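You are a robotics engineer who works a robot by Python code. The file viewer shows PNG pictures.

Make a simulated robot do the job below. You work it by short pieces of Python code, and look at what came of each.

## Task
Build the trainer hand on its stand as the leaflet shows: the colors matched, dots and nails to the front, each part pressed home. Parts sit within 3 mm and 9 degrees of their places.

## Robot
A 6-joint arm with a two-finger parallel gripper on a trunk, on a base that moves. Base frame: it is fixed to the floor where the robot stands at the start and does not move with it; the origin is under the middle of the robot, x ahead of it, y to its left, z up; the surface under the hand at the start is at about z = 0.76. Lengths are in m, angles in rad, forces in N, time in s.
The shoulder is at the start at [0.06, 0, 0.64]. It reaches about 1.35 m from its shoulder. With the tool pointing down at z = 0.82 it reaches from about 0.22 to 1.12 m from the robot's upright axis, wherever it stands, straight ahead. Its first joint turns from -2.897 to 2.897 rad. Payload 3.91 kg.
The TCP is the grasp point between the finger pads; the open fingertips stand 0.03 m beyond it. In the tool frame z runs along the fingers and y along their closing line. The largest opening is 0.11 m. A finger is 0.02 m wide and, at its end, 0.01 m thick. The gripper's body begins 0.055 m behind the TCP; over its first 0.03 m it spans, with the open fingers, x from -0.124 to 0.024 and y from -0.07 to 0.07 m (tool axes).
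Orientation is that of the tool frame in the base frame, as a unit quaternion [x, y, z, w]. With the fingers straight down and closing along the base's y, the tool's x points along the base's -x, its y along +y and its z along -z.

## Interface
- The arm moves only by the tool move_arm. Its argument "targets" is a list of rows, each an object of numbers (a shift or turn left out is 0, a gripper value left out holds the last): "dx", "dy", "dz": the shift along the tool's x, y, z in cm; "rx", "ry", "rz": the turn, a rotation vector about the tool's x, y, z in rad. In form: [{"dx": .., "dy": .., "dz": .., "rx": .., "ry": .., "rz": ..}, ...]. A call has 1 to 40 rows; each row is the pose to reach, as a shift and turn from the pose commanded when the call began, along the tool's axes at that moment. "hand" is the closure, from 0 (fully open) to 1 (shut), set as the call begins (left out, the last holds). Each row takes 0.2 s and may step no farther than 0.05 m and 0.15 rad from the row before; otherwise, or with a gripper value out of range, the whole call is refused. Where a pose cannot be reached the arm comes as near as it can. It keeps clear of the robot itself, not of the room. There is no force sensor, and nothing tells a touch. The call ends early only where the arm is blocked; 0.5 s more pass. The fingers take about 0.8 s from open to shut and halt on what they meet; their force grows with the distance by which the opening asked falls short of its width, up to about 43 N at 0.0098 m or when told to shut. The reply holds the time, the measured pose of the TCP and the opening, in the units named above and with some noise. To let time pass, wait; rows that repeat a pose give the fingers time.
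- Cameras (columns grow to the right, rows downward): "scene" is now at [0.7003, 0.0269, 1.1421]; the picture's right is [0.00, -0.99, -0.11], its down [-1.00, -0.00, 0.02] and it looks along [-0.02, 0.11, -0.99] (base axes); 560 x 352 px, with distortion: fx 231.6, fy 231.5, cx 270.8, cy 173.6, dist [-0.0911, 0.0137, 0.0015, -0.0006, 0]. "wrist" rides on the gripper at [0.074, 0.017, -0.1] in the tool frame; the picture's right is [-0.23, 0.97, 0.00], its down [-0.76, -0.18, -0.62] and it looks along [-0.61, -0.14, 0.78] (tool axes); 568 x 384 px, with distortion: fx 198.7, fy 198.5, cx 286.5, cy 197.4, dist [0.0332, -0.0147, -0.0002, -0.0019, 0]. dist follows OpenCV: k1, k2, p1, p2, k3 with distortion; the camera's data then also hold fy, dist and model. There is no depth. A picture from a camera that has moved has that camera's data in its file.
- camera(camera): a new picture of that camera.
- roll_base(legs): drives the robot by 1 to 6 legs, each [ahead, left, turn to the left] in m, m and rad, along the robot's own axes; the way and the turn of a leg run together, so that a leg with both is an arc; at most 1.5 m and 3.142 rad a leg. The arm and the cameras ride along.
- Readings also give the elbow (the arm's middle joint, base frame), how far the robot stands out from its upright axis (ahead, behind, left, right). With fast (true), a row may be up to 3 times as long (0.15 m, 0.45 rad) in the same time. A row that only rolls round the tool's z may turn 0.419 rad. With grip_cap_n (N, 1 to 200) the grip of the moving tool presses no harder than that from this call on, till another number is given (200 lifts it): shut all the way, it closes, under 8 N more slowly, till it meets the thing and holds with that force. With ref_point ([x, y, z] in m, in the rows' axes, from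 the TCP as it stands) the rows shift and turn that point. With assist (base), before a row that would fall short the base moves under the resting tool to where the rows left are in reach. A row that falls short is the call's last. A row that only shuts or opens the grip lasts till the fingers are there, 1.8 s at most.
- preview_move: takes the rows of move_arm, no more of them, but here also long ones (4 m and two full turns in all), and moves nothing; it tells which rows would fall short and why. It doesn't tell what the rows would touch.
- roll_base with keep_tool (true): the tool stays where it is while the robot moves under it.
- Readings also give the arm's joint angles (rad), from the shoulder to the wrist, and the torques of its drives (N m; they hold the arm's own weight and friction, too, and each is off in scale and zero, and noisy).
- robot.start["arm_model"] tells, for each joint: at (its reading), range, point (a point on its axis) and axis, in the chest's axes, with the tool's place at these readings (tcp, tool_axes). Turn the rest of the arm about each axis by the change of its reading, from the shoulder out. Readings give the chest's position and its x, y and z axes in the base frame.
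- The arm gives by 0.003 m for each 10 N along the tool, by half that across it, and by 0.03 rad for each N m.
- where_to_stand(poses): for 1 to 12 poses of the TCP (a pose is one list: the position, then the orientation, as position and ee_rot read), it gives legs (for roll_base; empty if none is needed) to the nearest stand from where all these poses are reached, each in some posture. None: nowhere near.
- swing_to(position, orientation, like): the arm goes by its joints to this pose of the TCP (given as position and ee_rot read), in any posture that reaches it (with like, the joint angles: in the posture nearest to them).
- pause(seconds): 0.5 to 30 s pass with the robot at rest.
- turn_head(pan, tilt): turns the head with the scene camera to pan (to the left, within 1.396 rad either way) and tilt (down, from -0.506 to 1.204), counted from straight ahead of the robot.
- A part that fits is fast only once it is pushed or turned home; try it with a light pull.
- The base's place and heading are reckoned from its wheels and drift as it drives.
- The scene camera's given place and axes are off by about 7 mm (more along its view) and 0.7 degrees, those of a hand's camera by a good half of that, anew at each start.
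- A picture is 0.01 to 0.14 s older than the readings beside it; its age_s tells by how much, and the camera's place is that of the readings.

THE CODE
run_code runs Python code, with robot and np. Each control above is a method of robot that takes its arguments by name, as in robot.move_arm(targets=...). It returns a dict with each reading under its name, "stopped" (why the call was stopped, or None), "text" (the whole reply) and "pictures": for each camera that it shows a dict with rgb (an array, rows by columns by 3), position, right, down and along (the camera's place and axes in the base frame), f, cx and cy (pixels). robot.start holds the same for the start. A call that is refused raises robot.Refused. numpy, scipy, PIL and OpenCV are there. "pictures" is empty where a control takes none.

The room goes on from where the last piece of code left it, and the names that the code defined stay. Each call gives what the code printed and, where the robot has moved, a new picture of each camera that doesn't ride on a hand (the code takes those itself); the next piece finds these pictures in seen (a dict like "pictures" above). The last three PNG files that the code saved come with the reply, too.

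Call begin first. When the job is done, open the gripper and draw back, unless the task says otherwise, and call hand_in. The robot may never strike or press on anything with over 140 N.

Request:
begin()

```text
The code runs in /workdir/runs/start0.
clock: 0.0
position: [0.5927, 0.0161, 1.1103]
ee_rot: [0.0, 1.0, 0.0, 0.0]
finger_gap: 0.1101
joint angles: [-0.03, -0.101, 0.0, 1.604, 0.0, 1.635, 0.03]
joint torques: [1.08, -19.73, -0.75, -21.72, -0.07, -0.2, -0.16]
elbow: [0.0458, 0.001, 1.2311]
robot x, y, heading: [-0.0022, -0.0032, -0.004]
stands out: [0.717, 0.305, 0.305, 0.305]
chest position: [0.0615, 0.0, 0.6398]
chest axes: [[1.0, 0.0, -0.0025], [0.0, 1.0, 0.0], [0.0025, 0.0, 1.0]]
head pan, tilt: [0.112, 0.019]
at 0 s; pictures: scene
```

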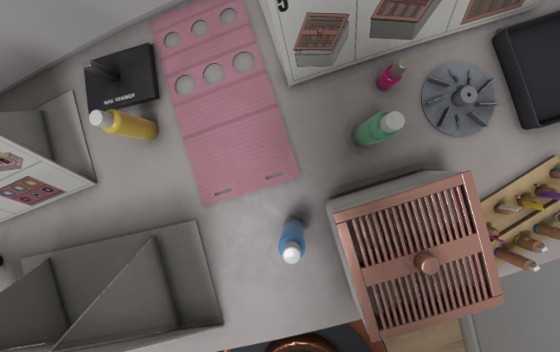

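```python
import json
from PIL import Image
import cv2
print({k:v for k,v in robot.start.items() if k!='pictures'})
def save(p,name,s=2):
    im=Image.fromarray(p['rgb']); im=im.resize((im.width*s,im.height*s),Image.LANCZOS); im.save(name)
r=robot.camera(camera='wrist')
print(r.keys()); print(r['text'])
p=r['pictures']['wrist']; print({k:v for k,v in p.items() if k!='rgb'})
save(p,'w.png')
r=robot.camera(camera='scene')
p=r['pictures']['scene']; print({k:v for k,v in p.items() if k!='rgb'})
save(p,'s.png')
```

```text
{'stopped': None, 'text': 'clock: 0.0\nposition: [0.5927, 0.0161, 1.1103]\nee_rot: [0.0, 1.0, 0.0, 0.0]\nfinger_gap: 0.1101\njoint angles: [-0.03, -0.101, 0.0, 1.604, 0.0, 1.635, 0.03]\njoint torques: [1.08, -19.73, -0.75, -21.72, -0.07, -0.2, -0.16]\nelbow: [0.0458, 0.001, 1.2311]\nrobot x, y, heading: [-0.0022, -0.0032, -0.004]\nstands out: [0.717, 0.305, 0.305, 0.305]\nchest position: [0.0615, 0.0, 0.6398]\nchest axes: [[1.0, 0.0, -0.0025], [0.0, 1.0, 0.0], [0.0025, 0.0, 1.0]]\nhead pan, tilt: [0.112, 0.019]', 'clock': 0.0, 'position': [0.5927, 0.0161, 1.1103], 'ee_rot': [0.0, 1.0, 0.0, 0.0], 'finger_gap': 0.1101, 'joint angles': [-0.03, -0.101, 0.0, 1.604, 0.0, 1.635, 0.03], 'joint torques': [1.08, -19.73, -0.75, -21.72, -0.07, -0.2, -0.16], 'elbow': [0.0458, 0.001, 1.2311], 'robot x, y, heading': [-0.0022, -0.0032, -0.004], 'stands out': [0.717, 0.305, 0.305, 0.305], 'chest position': [0.0615, 0.0, 0.6398], 'chest axes': [[1.0, 0.0, -0.0025], [0.0, 1.0, 0.0], [0.0025, 0.0, 1.0]], 'head pan, tilt': [0.112, 0.019], 'arm_model': {'at': [-0.02985, -0.10088, 0.0, 1.60466, -0.00017, 1.63607, 0.02967], 'range': [[-2.86234, 2.86234], [-1.46608, 2.05949], [0.0, 0.0], [0.03491, 2.56563], [-2.86234, 2.86234], [-2.00713, 2.00713], [-3.00197, 3.00197]], 'point': [[-0.0012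, 0.0, -0.1493], [-0.0016, 0.0, 0.0007], [-0.02, -0.0006, 0.1776], [-0.0168, -0.0005, 0.5951], [0.1546, 0.0047, 0.6534], [0.5256, 0.0157, 0.6792], [0.5259, 0.0157, 0.6092]], 'axis': [[0.0025, 0.0, -1.0], [-0.0298, 0.9996, 0.0], [0.0, 0.0, 0.0], [-0.0298, 0.9996, 0.0], [0.9971, 0.0298, 0.0694], [-0.0298, 0.9996, -0.0003], [0.0043, -0.0001, -1.0]], 'slides': [False, False, False, False, False, False, False], 'tcp': [0.5265, 0.0157, 0.4742], 'tool_axes': [[-1.0, -0.0001, -0.0043], [-0.0001, 1.0, -0.0001], [0.0043, -0.0001, -1.0]]}}
dict_keys(['stopped', 'text', 'taken', 'pictures'])
taken
{'position': array([0.5198, 0.033 , 1.211 ]), 'right': array([ 2.261e-01,  9.741e-01, -3.000e-04]), 'down': array([ 0.762 , -0.1767,  0.623 ]), 'along': array([ 0.6068, -0.1411, -0.7822]), 'f': 198.7, 'cx': 286.5, 'cy': 197.4, 'fy': 198.5, 'dist': array([ 0.0332, -0.0147, -0.0002, -0.0019,  0.    ]), 'model': 'radial', 'age_s': 0.023}
{'position': array([0.7003, 0.0269, 1.1421]), 'right': array([ 0.    , -0.9937, -0.1117]), 'down': array([-0.9998, -0.0022,  0.0193]), 'along': array([-0.0194,  0.1117, -0.9936]), 'f': 231.6, 'cx': 270.8, 'cy': 173.6, 'fy': 231.5, 'dist': array([-0.0911,  0.0137,  0.0015, -0.0006,  0.    ]), 'model': 'radial', 'age_s': 0.02}
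at 0 s; pictures: w.png, s.png
```

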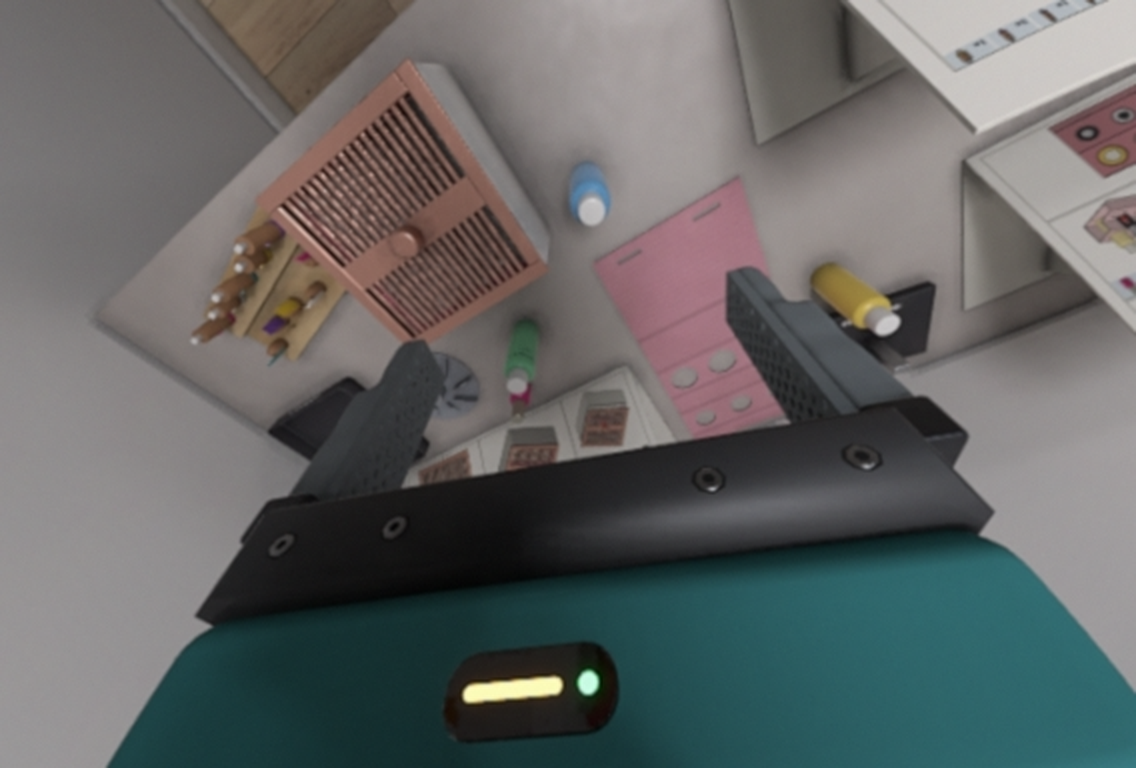

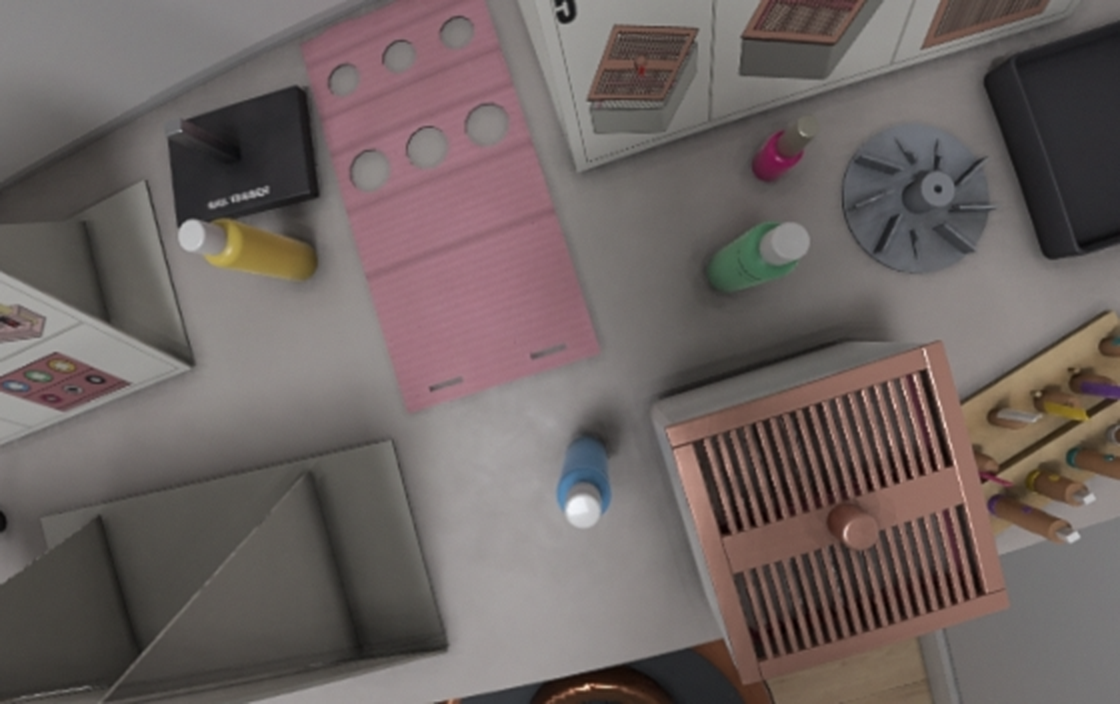

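```python
def info(p): print({k:(np.round(v,4).tolist() if isinstance(v,np.ndarray) else v) for k,v in p.items() if k in('position','right','down','along')})
r=robot.turn_head(pan=0.8,tilt=0.0); print(r['text']); print(r['pictures'].keys())
p=robot.camera(camera='scene')['pictures']['scene']; info(p); save(p,'a.png')
r=robot.turn_head(pan=-0.8,tilt=0.0)
p=robot.camera(camera='scene')['pictures']['scene']; info(p); save(p,'b.png')
r=robot.turn_head(pan=0,tilt=-0.5)
p=robot.camera(camera='scene')['pictures']['scene']; info(p); save(p,'c.png')
```

```text
clock: 1.5
position: [0.5928, 0.0162, 1.1102]
ee_rot: [0.0, 1.0, 0.0, -0.001]
finger_gap: 0.1101
joint angles: [-0.03, -0.099, 0.0, 1.604, 0.0, 1.637, 0.03]
joint torques: [1.13, -19.56, -0.65, -21.69, -0.03, -0.23, -0.14]
elbow: [0.0459, 0.0042, 1.2335]
robot x, y, heading: [-0.0022, -0.0032, -0.004]
stands out: [0.719, 0.305, 0.305, 0.305]
chest position: [0.0615, 0.0, 0.6398]
chest axes: [[1.0, 0.0, -0.0025], [0.0, 1.0, -0.0001], [0.0025, 0.0001, 1.0]]
head pan, tilt: [0.801, -0.002]
dict_keys([])
{'position': [0.7025, 0.0864, 1.1715], 'right': [-0.0012, -0.6966, -0.7175], 'down': [-1.0, 0.0006, 0.001], 'along': [-0.0002, 0.7175, -0.6966]}
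{'position': [0.7025, -0.0544, 1.1714], 'right': [0.0013, -0.6977, 0.7164], 'down': [-1.0, -0.0008, 0.001], 'along': [-0.0001, -0.7164, -0.6977]}
{'position': [0.7463, 0.0159, 1.1655], 'right': [0.0001, -1.0, 0.0005], 'down': [-0.879, -0.0003, -0.4768], 'along': [0.4768, -0.0004, -0.879]}
at 5 s; pictures: scene, a.png, b.png, c.png
```

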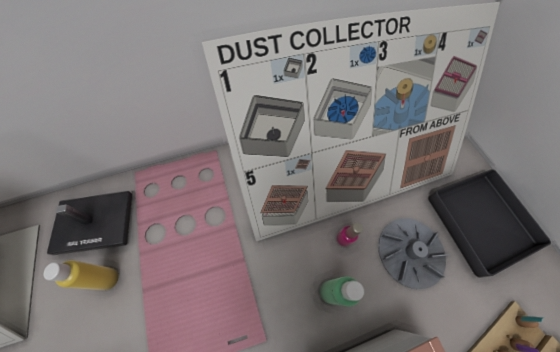

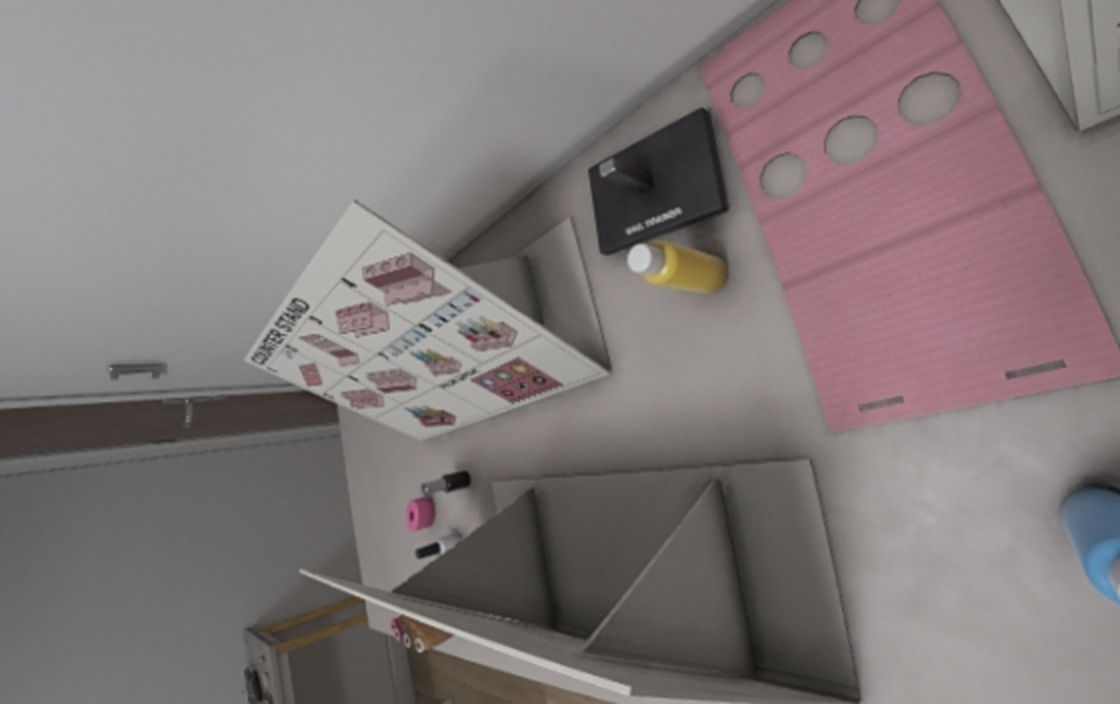

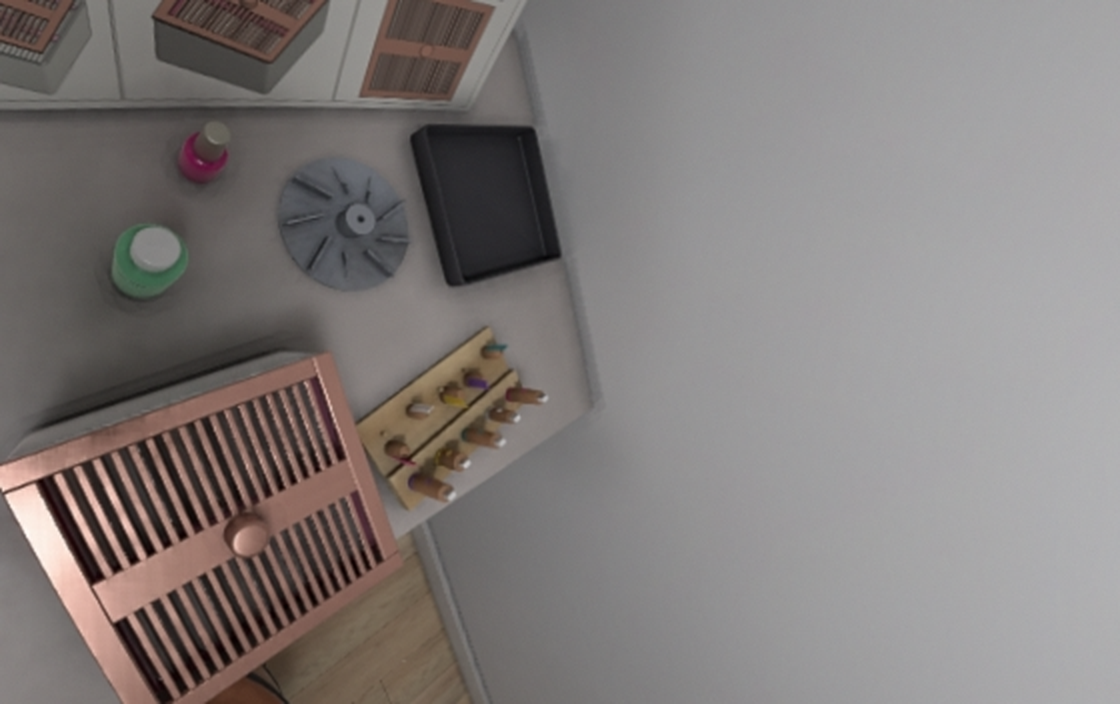

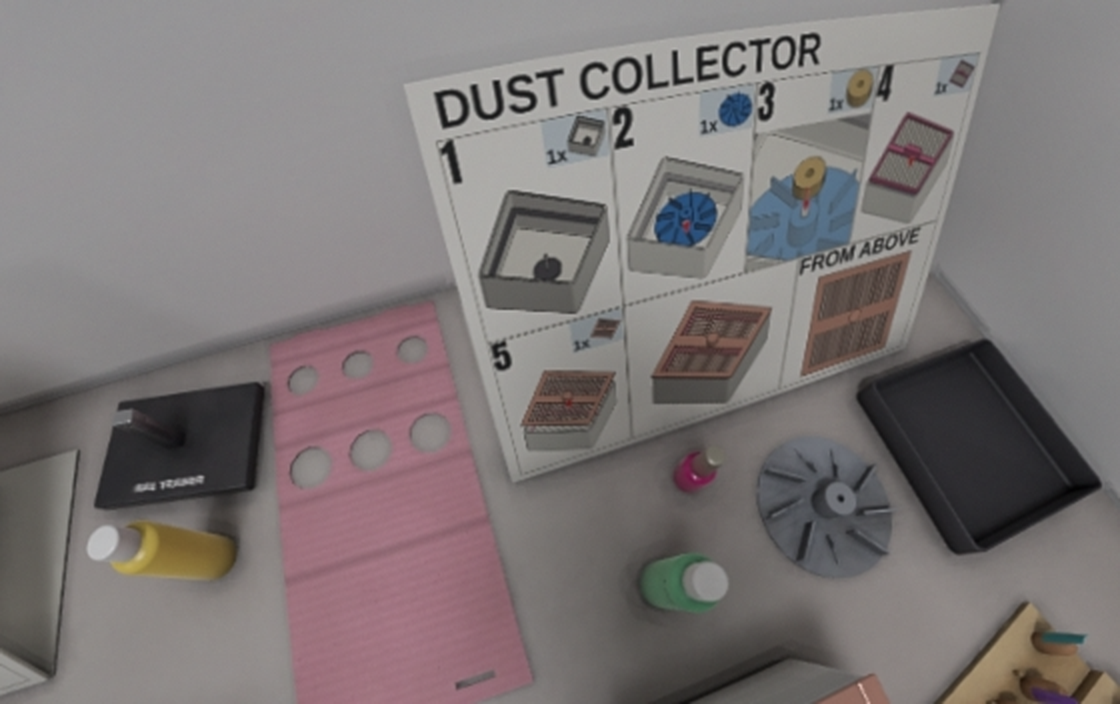

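```python
from scipy.spatial.transform import Rotation as Rot
import time
S={'pos':np.array(robot.start['position']),'R':Rot.from_quat(robot.start['ee_rot']),'last':robot.start}
RD=Rot.from_quat([0,1,0,0])
def upd(r):
    S['last']=r; return r
def meas():
    r=S['last']; return np.array(r['position']),Rot.from_quat(r['ee_rot'])
def sync():
    S['pos'],S['R']=meas()
def rows_to(p,R,step=0.04,astep=0.12,p0=None,R0=None):
    pc,Rc=S['pos'],S['R']
    p0=pc if p0 is None else p0; R0=Rc if R0 is None else R0
    rv=(R0.inv()*R).as_rotvec()
    n=int(max(1,np.ceil(np.linalg.norm(p-p0)/step),np.ceil(np.linalg.norm(rv)/astep)))
    rows=[]
    for i in range(1,n+1):
        t=i/n; pi=p0+(p-p0)*t; Ri=R0*Rot.from_rotvec(rv*t)
        d=Rc.inv().apply(pi-pc)*100; w=(Rc.inv()*Ri).as_rotvec()
        rows.append(dict(dx=float(d[0]),dy=float(d[1]),dz=float(d[2]),rx=float(w[0]),ry=float(w[1]),rz=float(w[2])))
    return rows
def goto(p=None,R=None,step=0.04,astep=0.12,hand=None,verbose=True,**kw):
    p=S['pos'].copy() if p is None else np.array(p,float); R=S['R'] if R is None else R
    rows=rows_to(p,R,step,astep)
    if len(rows)>40:
        rv=(S['R'].inv()*R).as_rotvec()
        r=goto((p+S['pos'])/2,S['R']*Rot.from_rotvec(rv/2),step,astep,hand,verbose,**kw)
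        if r['stopped']: return r
        return goto(p,R,step,astep,hand,verbose,**kw)
    if hand is not None: kw['hand']=hand
    r=upd(robot.move_arm(targets=rows,**kw))
    S['pos'],S['R']=p,R
    pm,Rm=meas()
    e=pm-p; ea=(Rm*R.inv()).as_rotvec()
    if r['stopped']: print('STOPPED',r['stopped']); print(r['text']); sync()
    if verbose: print('at',np.round(pm,4),'err mm',np.round(e*1000,1),'ang',np.round(ea,3),'gap',r['finger_gap'],'q',r['joint angles'],'t',r['clock'])
    return r
def head(pan,tilt): return upd(robot.turn_head(pan=pan,tilt=tilt))
def cam(c='scene'): return robot.camera(camera=c)['pictures'][c]
r=goto([0.55,0.016,1.35])
print(r['text'])
head(0,0)
p=cam(); info(p); save(p,'a.png')
head(0.6,0.4)
p=cam(); info(p); save(p,'b.png')
p=cam('wrist'); info(p); save(p,'c.png')
```

```text
at [0.5551 0.0153 1.3058] err mm [  5.1  -0.7 -44.2] ang [ 0.    -0.004  0.   ] gap 0.1101 q [-0.031, -0.047, 0.0, 1.169, 0.0, 2.012, 0.031] t 6.9
clock: 6.9
position: [0.5551, 0.0153, 1.3058]
ee_rot: [0.0, 1.0, 0.0, 0.002]
finger_gap: 0.1101
joint angles: [-0.031, -0.047, 0.0, 1.169, 0.0, 2.012, 0.031]
joint torques: [0.76, -20.14, -0.68, -18.58, -0.12, -0.36, -0.15]
elbow: [0.0799, 0.0009, 1.234]
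out of reach, approached as far as the arm can: row 6 (row 6: joint 5 at its end (1 is at the shoulder); short by 0.01 m and 0.0 rad)
joints allow a turn about the tool's z of: [2.269, -2.269]
robot x, y, heading: [-0.0022, -0.0032, -0.004]
stands out: [0.718, 0.305, 0.305, 0.305]
chest position: [0.0615, 0.0, 0.6398]
chest axes: [[1.0, 0.0, -0.0025], [0.0, 1.0, -0.0001], [0.0025, 0.0001, 1.0]]
head pan, tilt: [0.0, -0.499]
{'position': [0.6659, 0.0155, 1.3378], 'right': [-0.0001, -1.0, 0.0002], 'down': [-1.0, 0.0001, -0.0035], 'along': [0.0035, -0.0002, -1.0]}
{'position': [0.6258, 0.0722, 1.3532], 'right': [0.0026, -0.8245, -0.5659], 'down': [-0.9227, -0.2201, 0.3165], 'along': [-0.3855, 0.5214, -0.7613]}
{'position': [0.4828, 0.0321, 1.4065], 'right': [0.2279, 0.9737, 0.0011], 'down': [0.7594, -0.1783, 0.6256], 'along': [0.6094, -0.1418, -0.7801]}
at 10 s; pictures: scene, a.png, b.png, c.png
```

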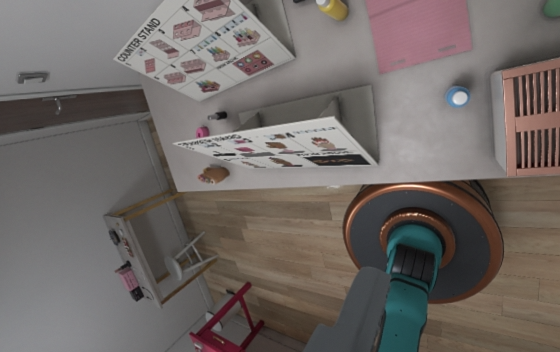

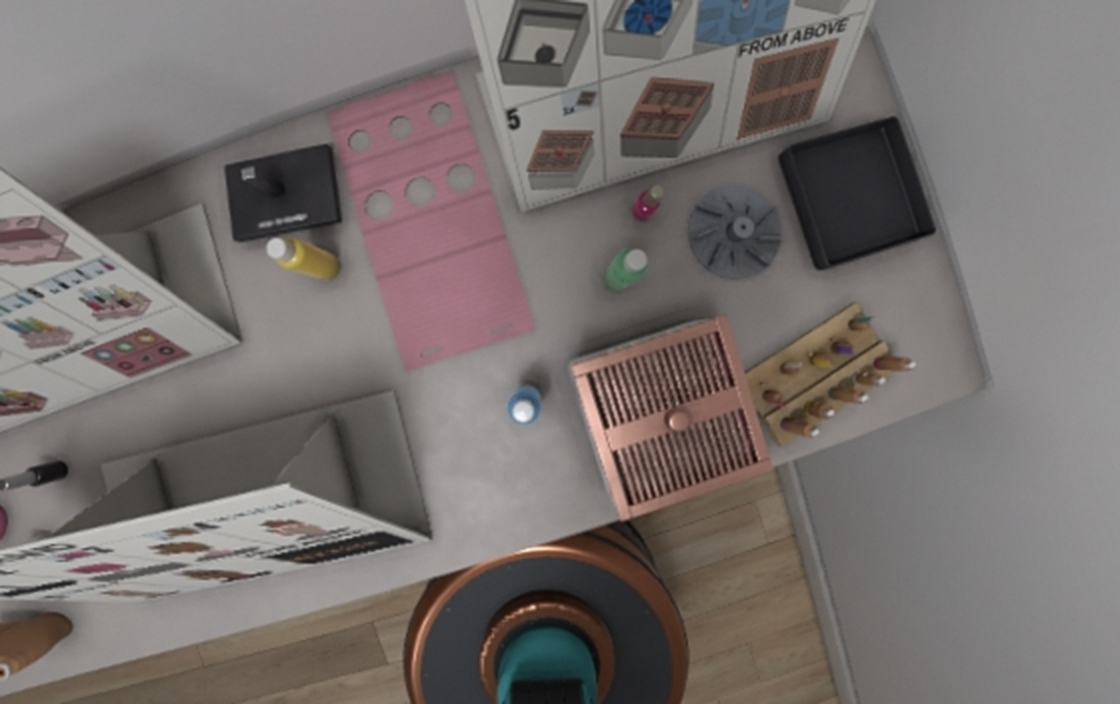

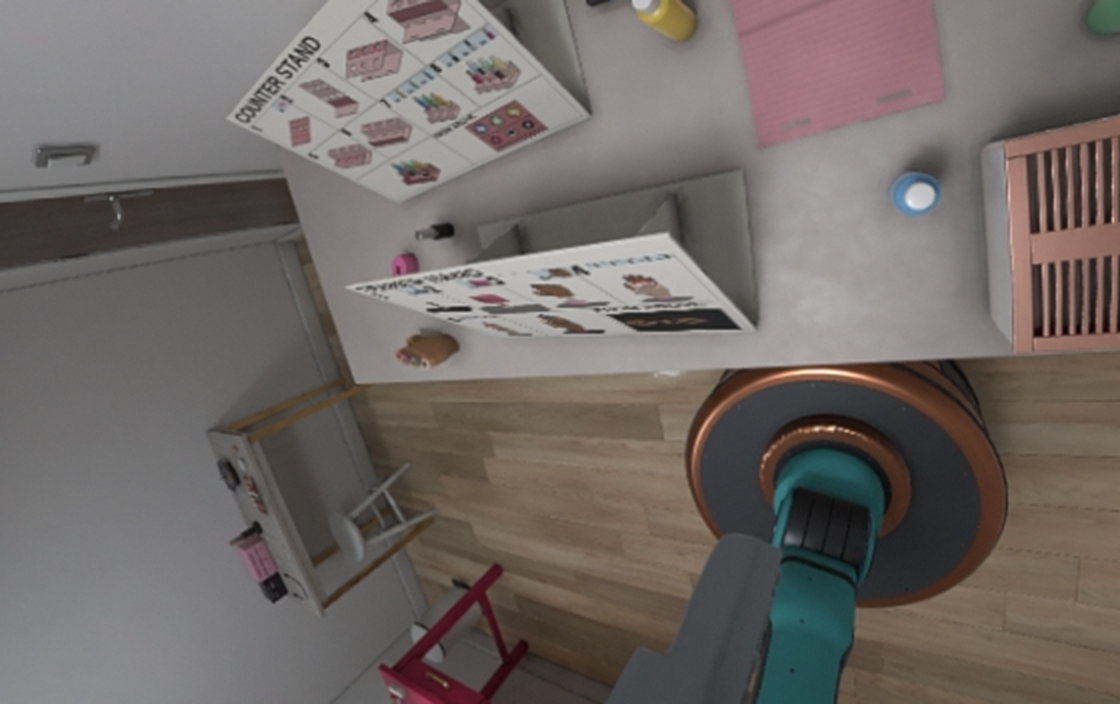

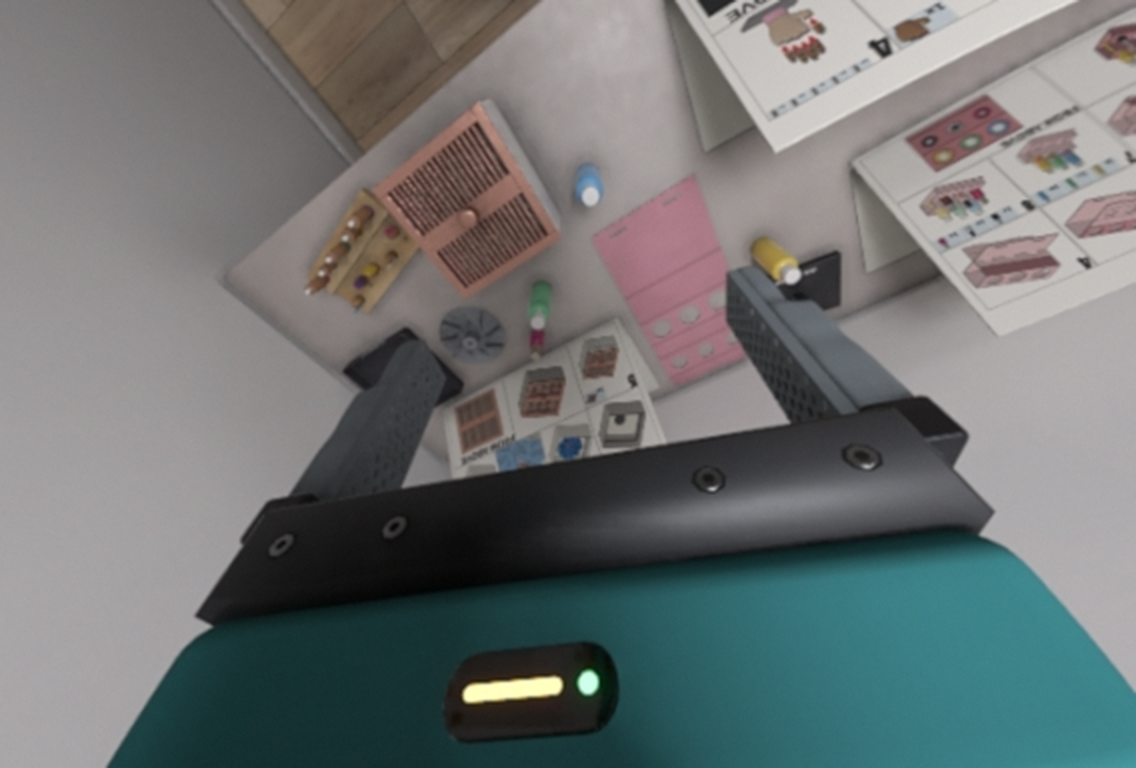

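```python
sync()
def Kof(p): return np.array([[p['f'],0,p['cx']],[0,p['fy'],p['cy']],[0,0,1.]])
def Rof(p): 
    M=np.array([p['right'],p['down'],p['along']]).T
    u,s,vt=np.linalg.svd(M); return u@vt
def ray(p,uv):
    uv=np.array(uv,float).reshape(-1,1,2)
    n=cv2.undistortPointsIter(uv,Kof(p),np.array(p['dist']),None,None,(3,100,1e-9)).reshape(-1,2)
    d=np.c_[n,np.ones(len(n))]@Rof(p).T
    return d/np.linalg.norm(d,axis=1,keepdims=True)
def onz(p,uv,z=0.76):
    d=ray(p,uv); t=(z-p['position'][2])/d[:,2]; return p['position']+d*t[:,None]
def proj(p,X):
    X=np.array(X,float).reshape(-1,3); Xc=(X-p['position'])@Rof(p)
    uv,_=cv2.projectPoints(Xc,np.zeros(3),np.zeros(3),Kof(p),np.array(p['dist']))
    return uv.reshape(-1,2)
def tri(obs):
    A=np.zeros((3,3)); b=np.zeros(3)
    for p,uv in obs:
        d=ray(p,uv)[0]; M=np.eye(3)-np.outer(d,d); A+=M; b+=M@p['position']
    X=np.linalg.solve(A,b)
    return X,[np.round(proj(p,X)[0]-np.array(uv),1).tolist() for p,uv in obs]
def u2(uv,s=2): return (np.array(uv,float)+0.5)/s-0.5
head(0,0); pa=cam(); head(0.6,0.4); pb=cam()
np.set_printoptions(suppress=True,precision=4,linewidth=150)
for n,uv in dict(stand=[(226,150),(331,144),(341,224),(233,240)],tablecorner=[(990,384),(865,25)],edge=[(0,692),(620,522)],back=[(62,205),(470,50)],card=[(430,540),(393,392),(102,463)],rack=[(856,305),(885,345),(783,445)],yellow=[(322,266)]).items():
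    print(n,onz(pa,u2(uv)).round(3).tolist())
for n,uv in dict(tablecorner=[(355,385),(283,172)],palm=[(445,348)],card=[(756,331)]).items():
    print(n,onz(pb,u2(uv)).round(3).tolist())
print('card top corner',tri([(pa,u2((289,484))),(pb,u2((669,235)))]))
print('card bottom corner',tri([(pa,u2((430,540))),(pb,u2((756,331)))]))
```

```text
stand [[0.931, 0.435, 0.76], [0.933, 0.289, 0.76], [0.826, 0.272, 0.76], [0.809, 0.419, 0.76]]
tablecorner [[0.619, -0.597, 0.76], [1.114, -0.43, 0.76]]
edge [[0.173, 0.797, 0.76], [0.448, -0.083, 0.76]]
back [[0.868, 0.683, 0.76], [1.057, 0.109, 0.76]]
card [[0.424, 0.157, 0.76], [0.612, 0.203, 0.76], [0.512, 0.613, 0.76]]
rack [[0.724, -0.395, 0.76], [0.672, -0.436, 0.76], [0.543, -0.294, 0.76]]
yellow [[0.773, 0.296, 0.76]]
tablecorner [[0.085, 1.056, 0.76], [0.604, 1.224, 0.76]]
palm [[0.27, 0.709, 0.76]]
card [[0.426, 0.15, 0.76]]
card top corner (array([0.5792, 0.1762, 1.0515]), [[0.4, 0.6], [-0.3, -0.6]])
card bottom corner (array([0.445 , 0.1439, 0.8128]), [[0.2, 0.4], [-0.2, -0.4]])
at 12 s; pictures: scene
```

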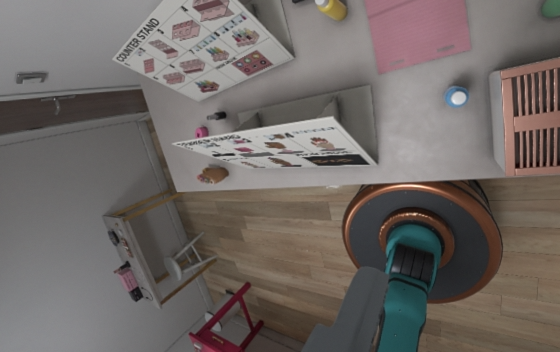

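```python
def yawR(deg): return Rot.from_euler('z',deg,degrees=True)*RD
_goto=goto
def goto(p=None,R=None,step=0.04,astep=0.12,hand=None,verbose=True,**kw):
    p=S['pos'].copy() if p is None else np.array(p,float); R=S['R'] if R is None else R
    rows=rows_to(p,R,step,astep)
    if len(rows)>40:
        rv=(S['R'].inv()*R).as_rotvec()
        r=goto((p+S['pos'])/2,S['R']*Rot.from_rotvec(rv/2),step,astep,hand,verbose,**kw)
        if r['stopped'] or 'out of reach' in r['text']: return r
        return goto(p,R,step,astep,hand,verbose,**kw)
    if hand is not None: kw['hand']=hand
    r=upd(robot.move_arm(targets=rows,**kw))
    S['pos'],S['R']=p,R
    pm,Rm=meas()
    e=pm-p; ea=(Rm*R.inv()).as_rotvec()
    if r['stopped'] or 'out of reach' in r['text']: print('STOPPED',r['stopped']); print(r['text']); sync()
    if verbose: print('at',np.round(pm,4),'err mm',np.round(e*1000,1),'ang',np.round(ea,3),'gap',r['finger_gap'],'q',r['joint angles'],'t',r['clock'])
    return r
def prev(*poses):
    rows=[];p0=R0=None
    for p,R in poses:
        rows+=rows_to(np.array(p,float),R,10,10,p0,R0); p0,R0=np.array(p,float),R
    return robot.preview_move(targets=rows)
print(prev(([0.4,0.35,1.25],yawR(50)),([0.1,0.38,1.25],yawR(107)),([0.1,0.33,1.0],yawR(107)))['text'])
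```

```text
every row is in reach
at 12 s; pictures: scene
```

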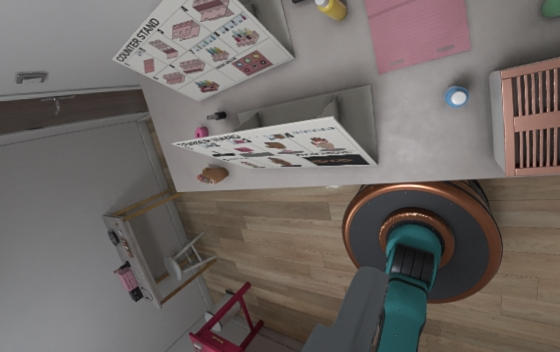

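```python
goto([0.4,0.35,1.25],yawR(50)); goto([0.13,0.33,1.22],yawR(107)); goto([0.16,0.24,1.05],yawR(107))
head(-1.1,0); p=cam(); info(p)
def saver(p,name,s=3,k=0,box=None):
    im=Image.fromarray(p['rgb'])
    if box is not None: im=im.crop(box)
    im=im.resize((int(im.width*s),int(im.height*s)),Image.BICUBIC)
    if k: im=im.rotate(k,expand=True)
    im.save(name)
saver(p,'a.png',3,90)
```

```text
at [0.4037 0.3505 1.2502] err mm [3.7 0.5 0.2] ang [-0.005 -0.004 -0.004] gap 0.1101 q [-0.798, -0.103, 0.0, 1.339, -0.007, 1.902, -0.075] t 15.7
at [0.1273 0.3318 1.2204] err mm [-2.7  1.8  0.4] ang [-0.002 -0.003 -0.003] gap 0.1101 q [-1.375, -0.363, 0.0, 1.616, -0.005, 1.89, -0.492] t 18.8
at [0.1601 0.2403 1.0514] err mm [0.1 0.3 1.4] ang [ 0.    -0.003 -0.003] gap 0.1101 q [-1.183, -0.569, 0.0, 2.056, -0.003, 1.655, -0.682] t 20.5
{'position': [0.2113, 0.3712, 1.1364], 'right': [0.431, 0.133, 0.8925], 'down': [0.2899, -0.957, 0.0026], 'along': [0.8545, 0.2576, -0.4511]}
at 23 s; pictures: scene, a.png
```

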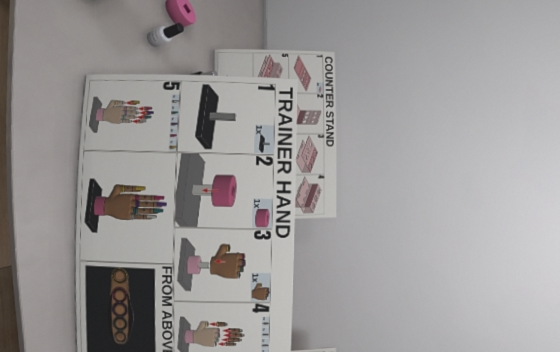

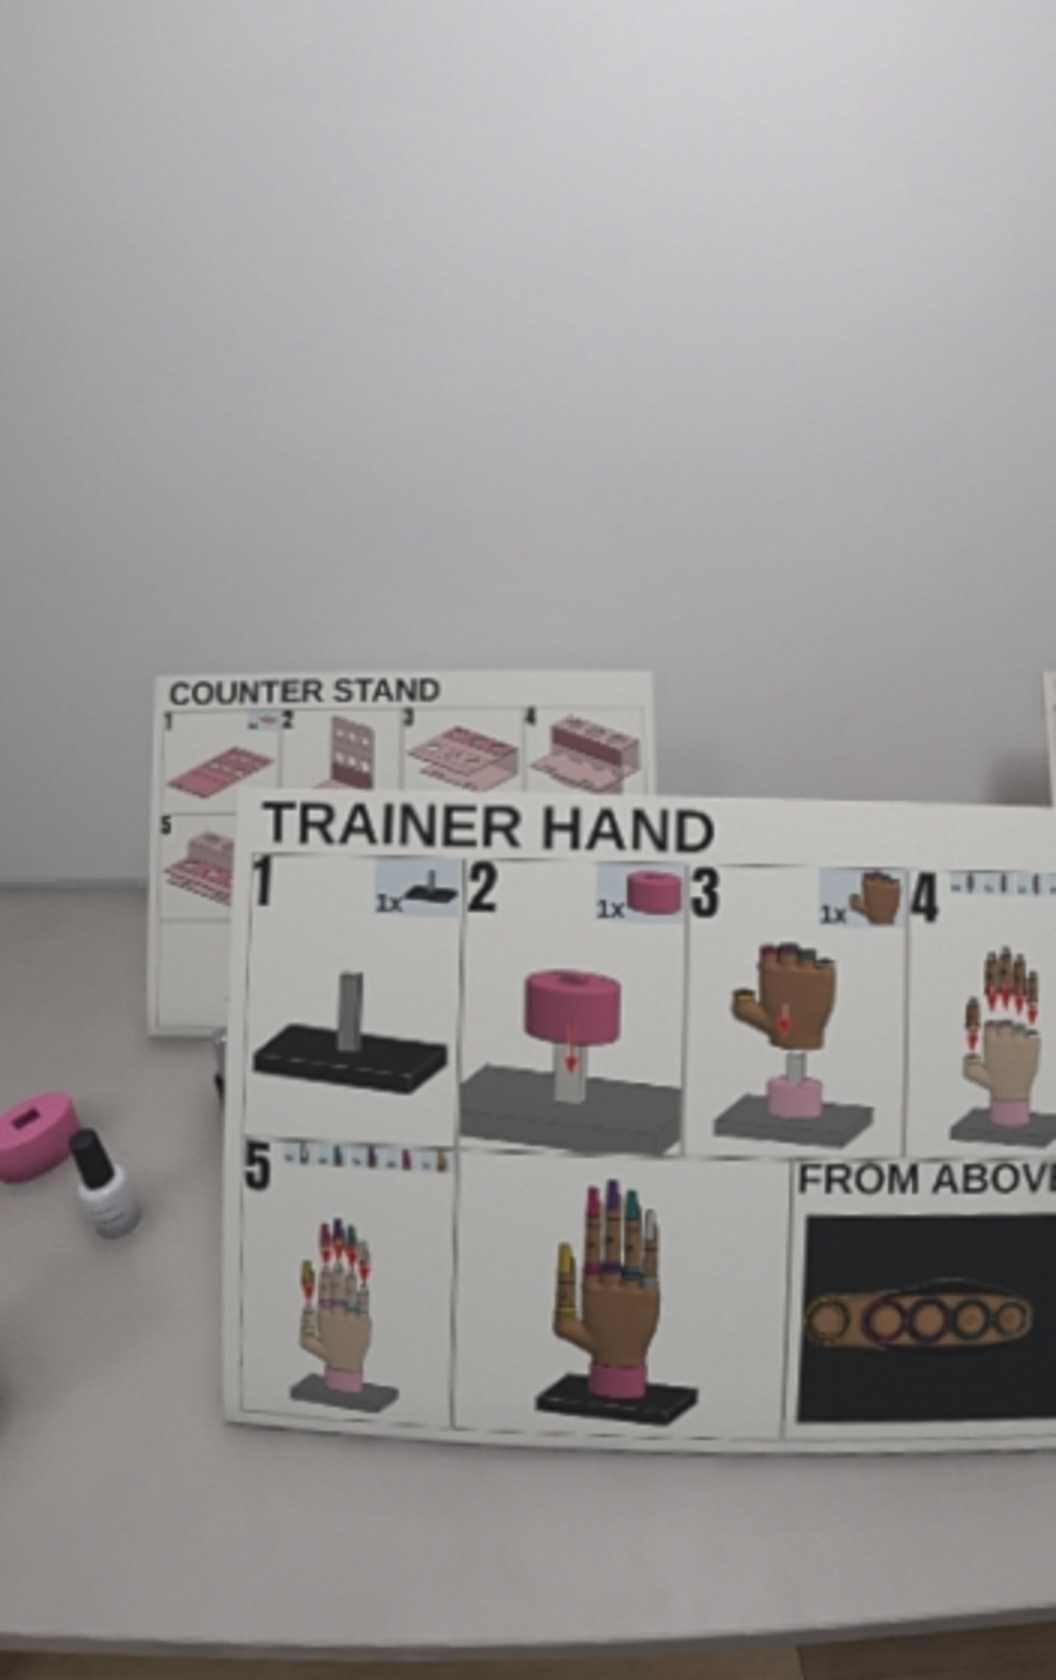

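```python
pL0=p
print(onz(p,[(85,74),(76,260),(79,350)]))
goto([0.25,0.22,0.99],yawR(107))
head(-1.1,0); pL1=cam(); info(pL1)
saver(pL1,'a.png',3,90)
```

```text
[[0.3172 0.5521 0.76  ]
 [0.3844 0.2973 0.76  ]
 [0.4186 0.1708 0.76  ]]
at [0.2502 0.2178 0.9899] err mm [ 0.2 -2.2 -0.1] ang [-0. -0. -0.] gap 0.1101 q [-0.859, -0.529, 0.0, 2.149, -0.002, 1.522, -1.009] t 23.7
{'position': [0.3016, 0.3495, 1.0747], 'right': [0.4308, 0.1333, 0.8925], 'down': [0.29, -0.957, 0.0029], 'along': [0.8546, 0.2576, -0.451]}
at 25 s; pictures: scene, a.png
```

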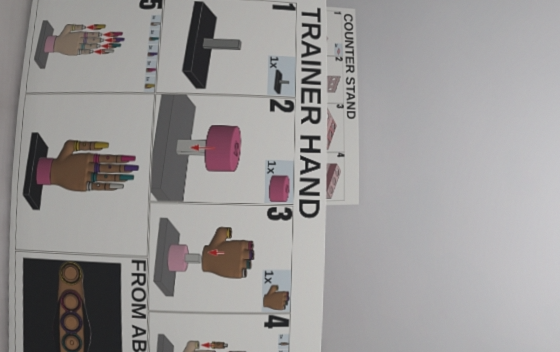

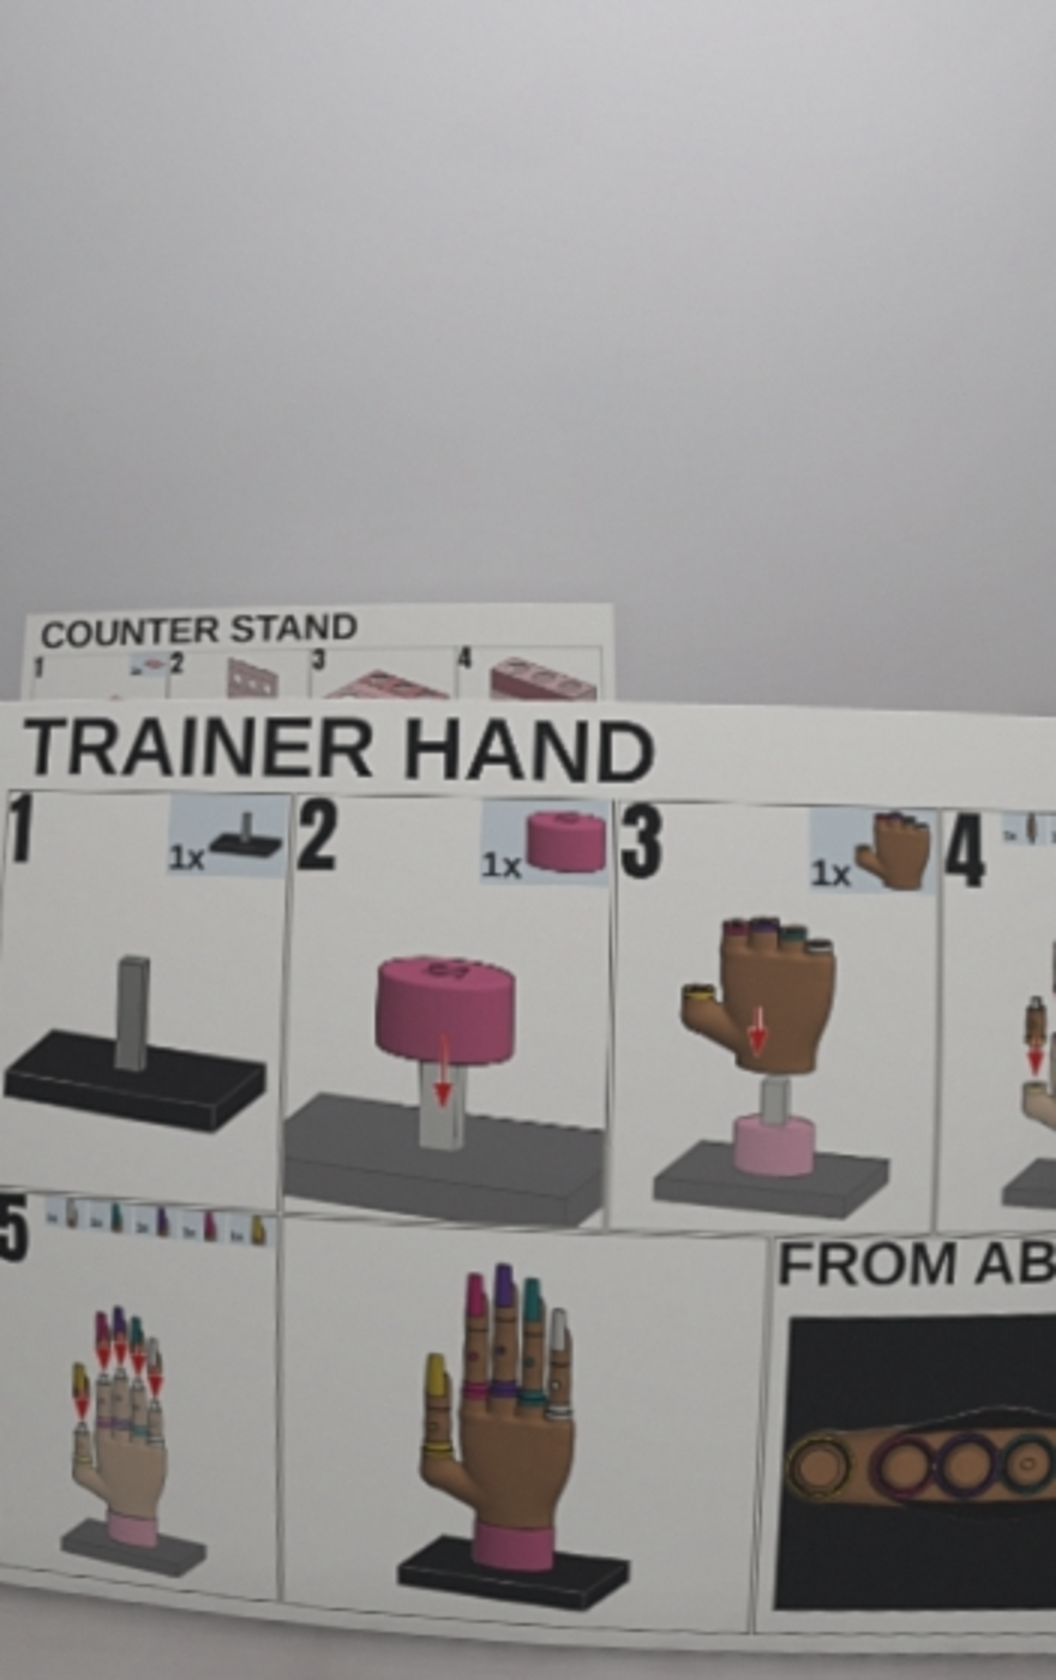

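```python
def unrot(x,y,s=3,W=560): # from the 90deg-rotated, scaled picture
    return (W-1-((y+0.5)/s-0.5),(x+0.5)/s-0.5)
pts={'2topleft':((466,858),(294,795)),'3topleft':((689,863),(616,801)),'2bl':((458,1148),(280,1214)),'bottom':((782,1438),(750,1632)),'bl':((452,1428),(281,1600))}
X=[]
for n,(a,b) in pts.items():
    x,e=tri([(pL0,unrot(*a)),(pL1,unrot(*b))]); print(n,x,e); X.append(x)
X=np.array(X); c=X.mean(0); n=np.linalg.svd(X-c)[2][2]; print(c,n)
```

```text
2topleft [0.4764 0.4778 0.9963] [[-0.0, -0.0], [0.0, 0.0]]
3topleft [0.5031 0.3797 0.9955] [[-0.0, -0.0], [0.0, 0.0]]
2bl [0.4118 0.4614 0.8831] [[-0.1, 0.0], [0.1, -0.0]]
bottom [0.3852 0.2988 0.7698] [[-0.0, 0.0], [0.0, -0.0]]
bl [0.3487 0.4462 0.7663] [[0.1, -0.1], [-0.2, 0.1]]
[0.425  0.4128 0.8822] [ 0.8376  0.2116 -0.5036]
at 25 s; pictures: none, as the robot has not moved
```

```python
goto([0.26,0.22,0.85],yawR(107))
head(-0.9,0); p=cam(); info(p); saver(p,'a.png',4,90,(130,0,430,352))
head(-0.9,-0.5); p=cam(); info(p); saver(p,'b.png',4,90,(130,0,430,352))
goto([0.27,0.18,0.94],yawR(107)); goto([0.33,0.10,0.94],yawR(107))
head(-1.0,0); p=cam(); info(p); saver(p,'c.png',3,90)
```

```text
at [0.2614 0.2214 0.8495] err mm [ 1.4  1.4 -0.5] ang [-0.002 -0.003 -0.   ] gap 0.1101 q [-0.836, -0.483, 0.0, 2.381, -0.005, 1.246, -1.03] t 26.0
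{'position': [0.303, 0.3482, 0.9191], 'right': [0.5902, 0.1816, 0.7866], 'down': [0.2901, -0.957, 0.0032], 'along': [0.7533, 0.2263, -0.6175]}
{'position': [0.2721, 0.3849, 0.9338], 'right': [0.5902, 0.1816, 0.7865], 'down': [0.6161, -0.731, -0.2935], 'along': [0.5216, 0.6578, -0.5433]}
at [0.2711 0.1809 0.9416] err mm [1.1 0.9 1.6] ang [ 0.    -0.003 -0.   ] gap 0.1101 q [-0.714, -0.553, 0.0, 2.248, -0.003, 1.445, -1.152] t 30.3
at [0.3314 0.0999 0.9414] err mm [ 1.4 -0.1  1.4] ang [ 0.002 -0.001  0.001] gap 0.1101 q [-0.351, -0.532, 0.0, 2.238, 0.0, 1.435, -1.517] t 31.5
{'position': [0.3773, 0.2286, 1.0182], 'right': [0.5148, 0.1589, 0.8424], 'down': [0.2927, -0.9562, 0.0014], 'along': [0.8058, 0.2459, -0.5388]}
at 33 s; pictures: scene, a.png, b.png, c.png
```

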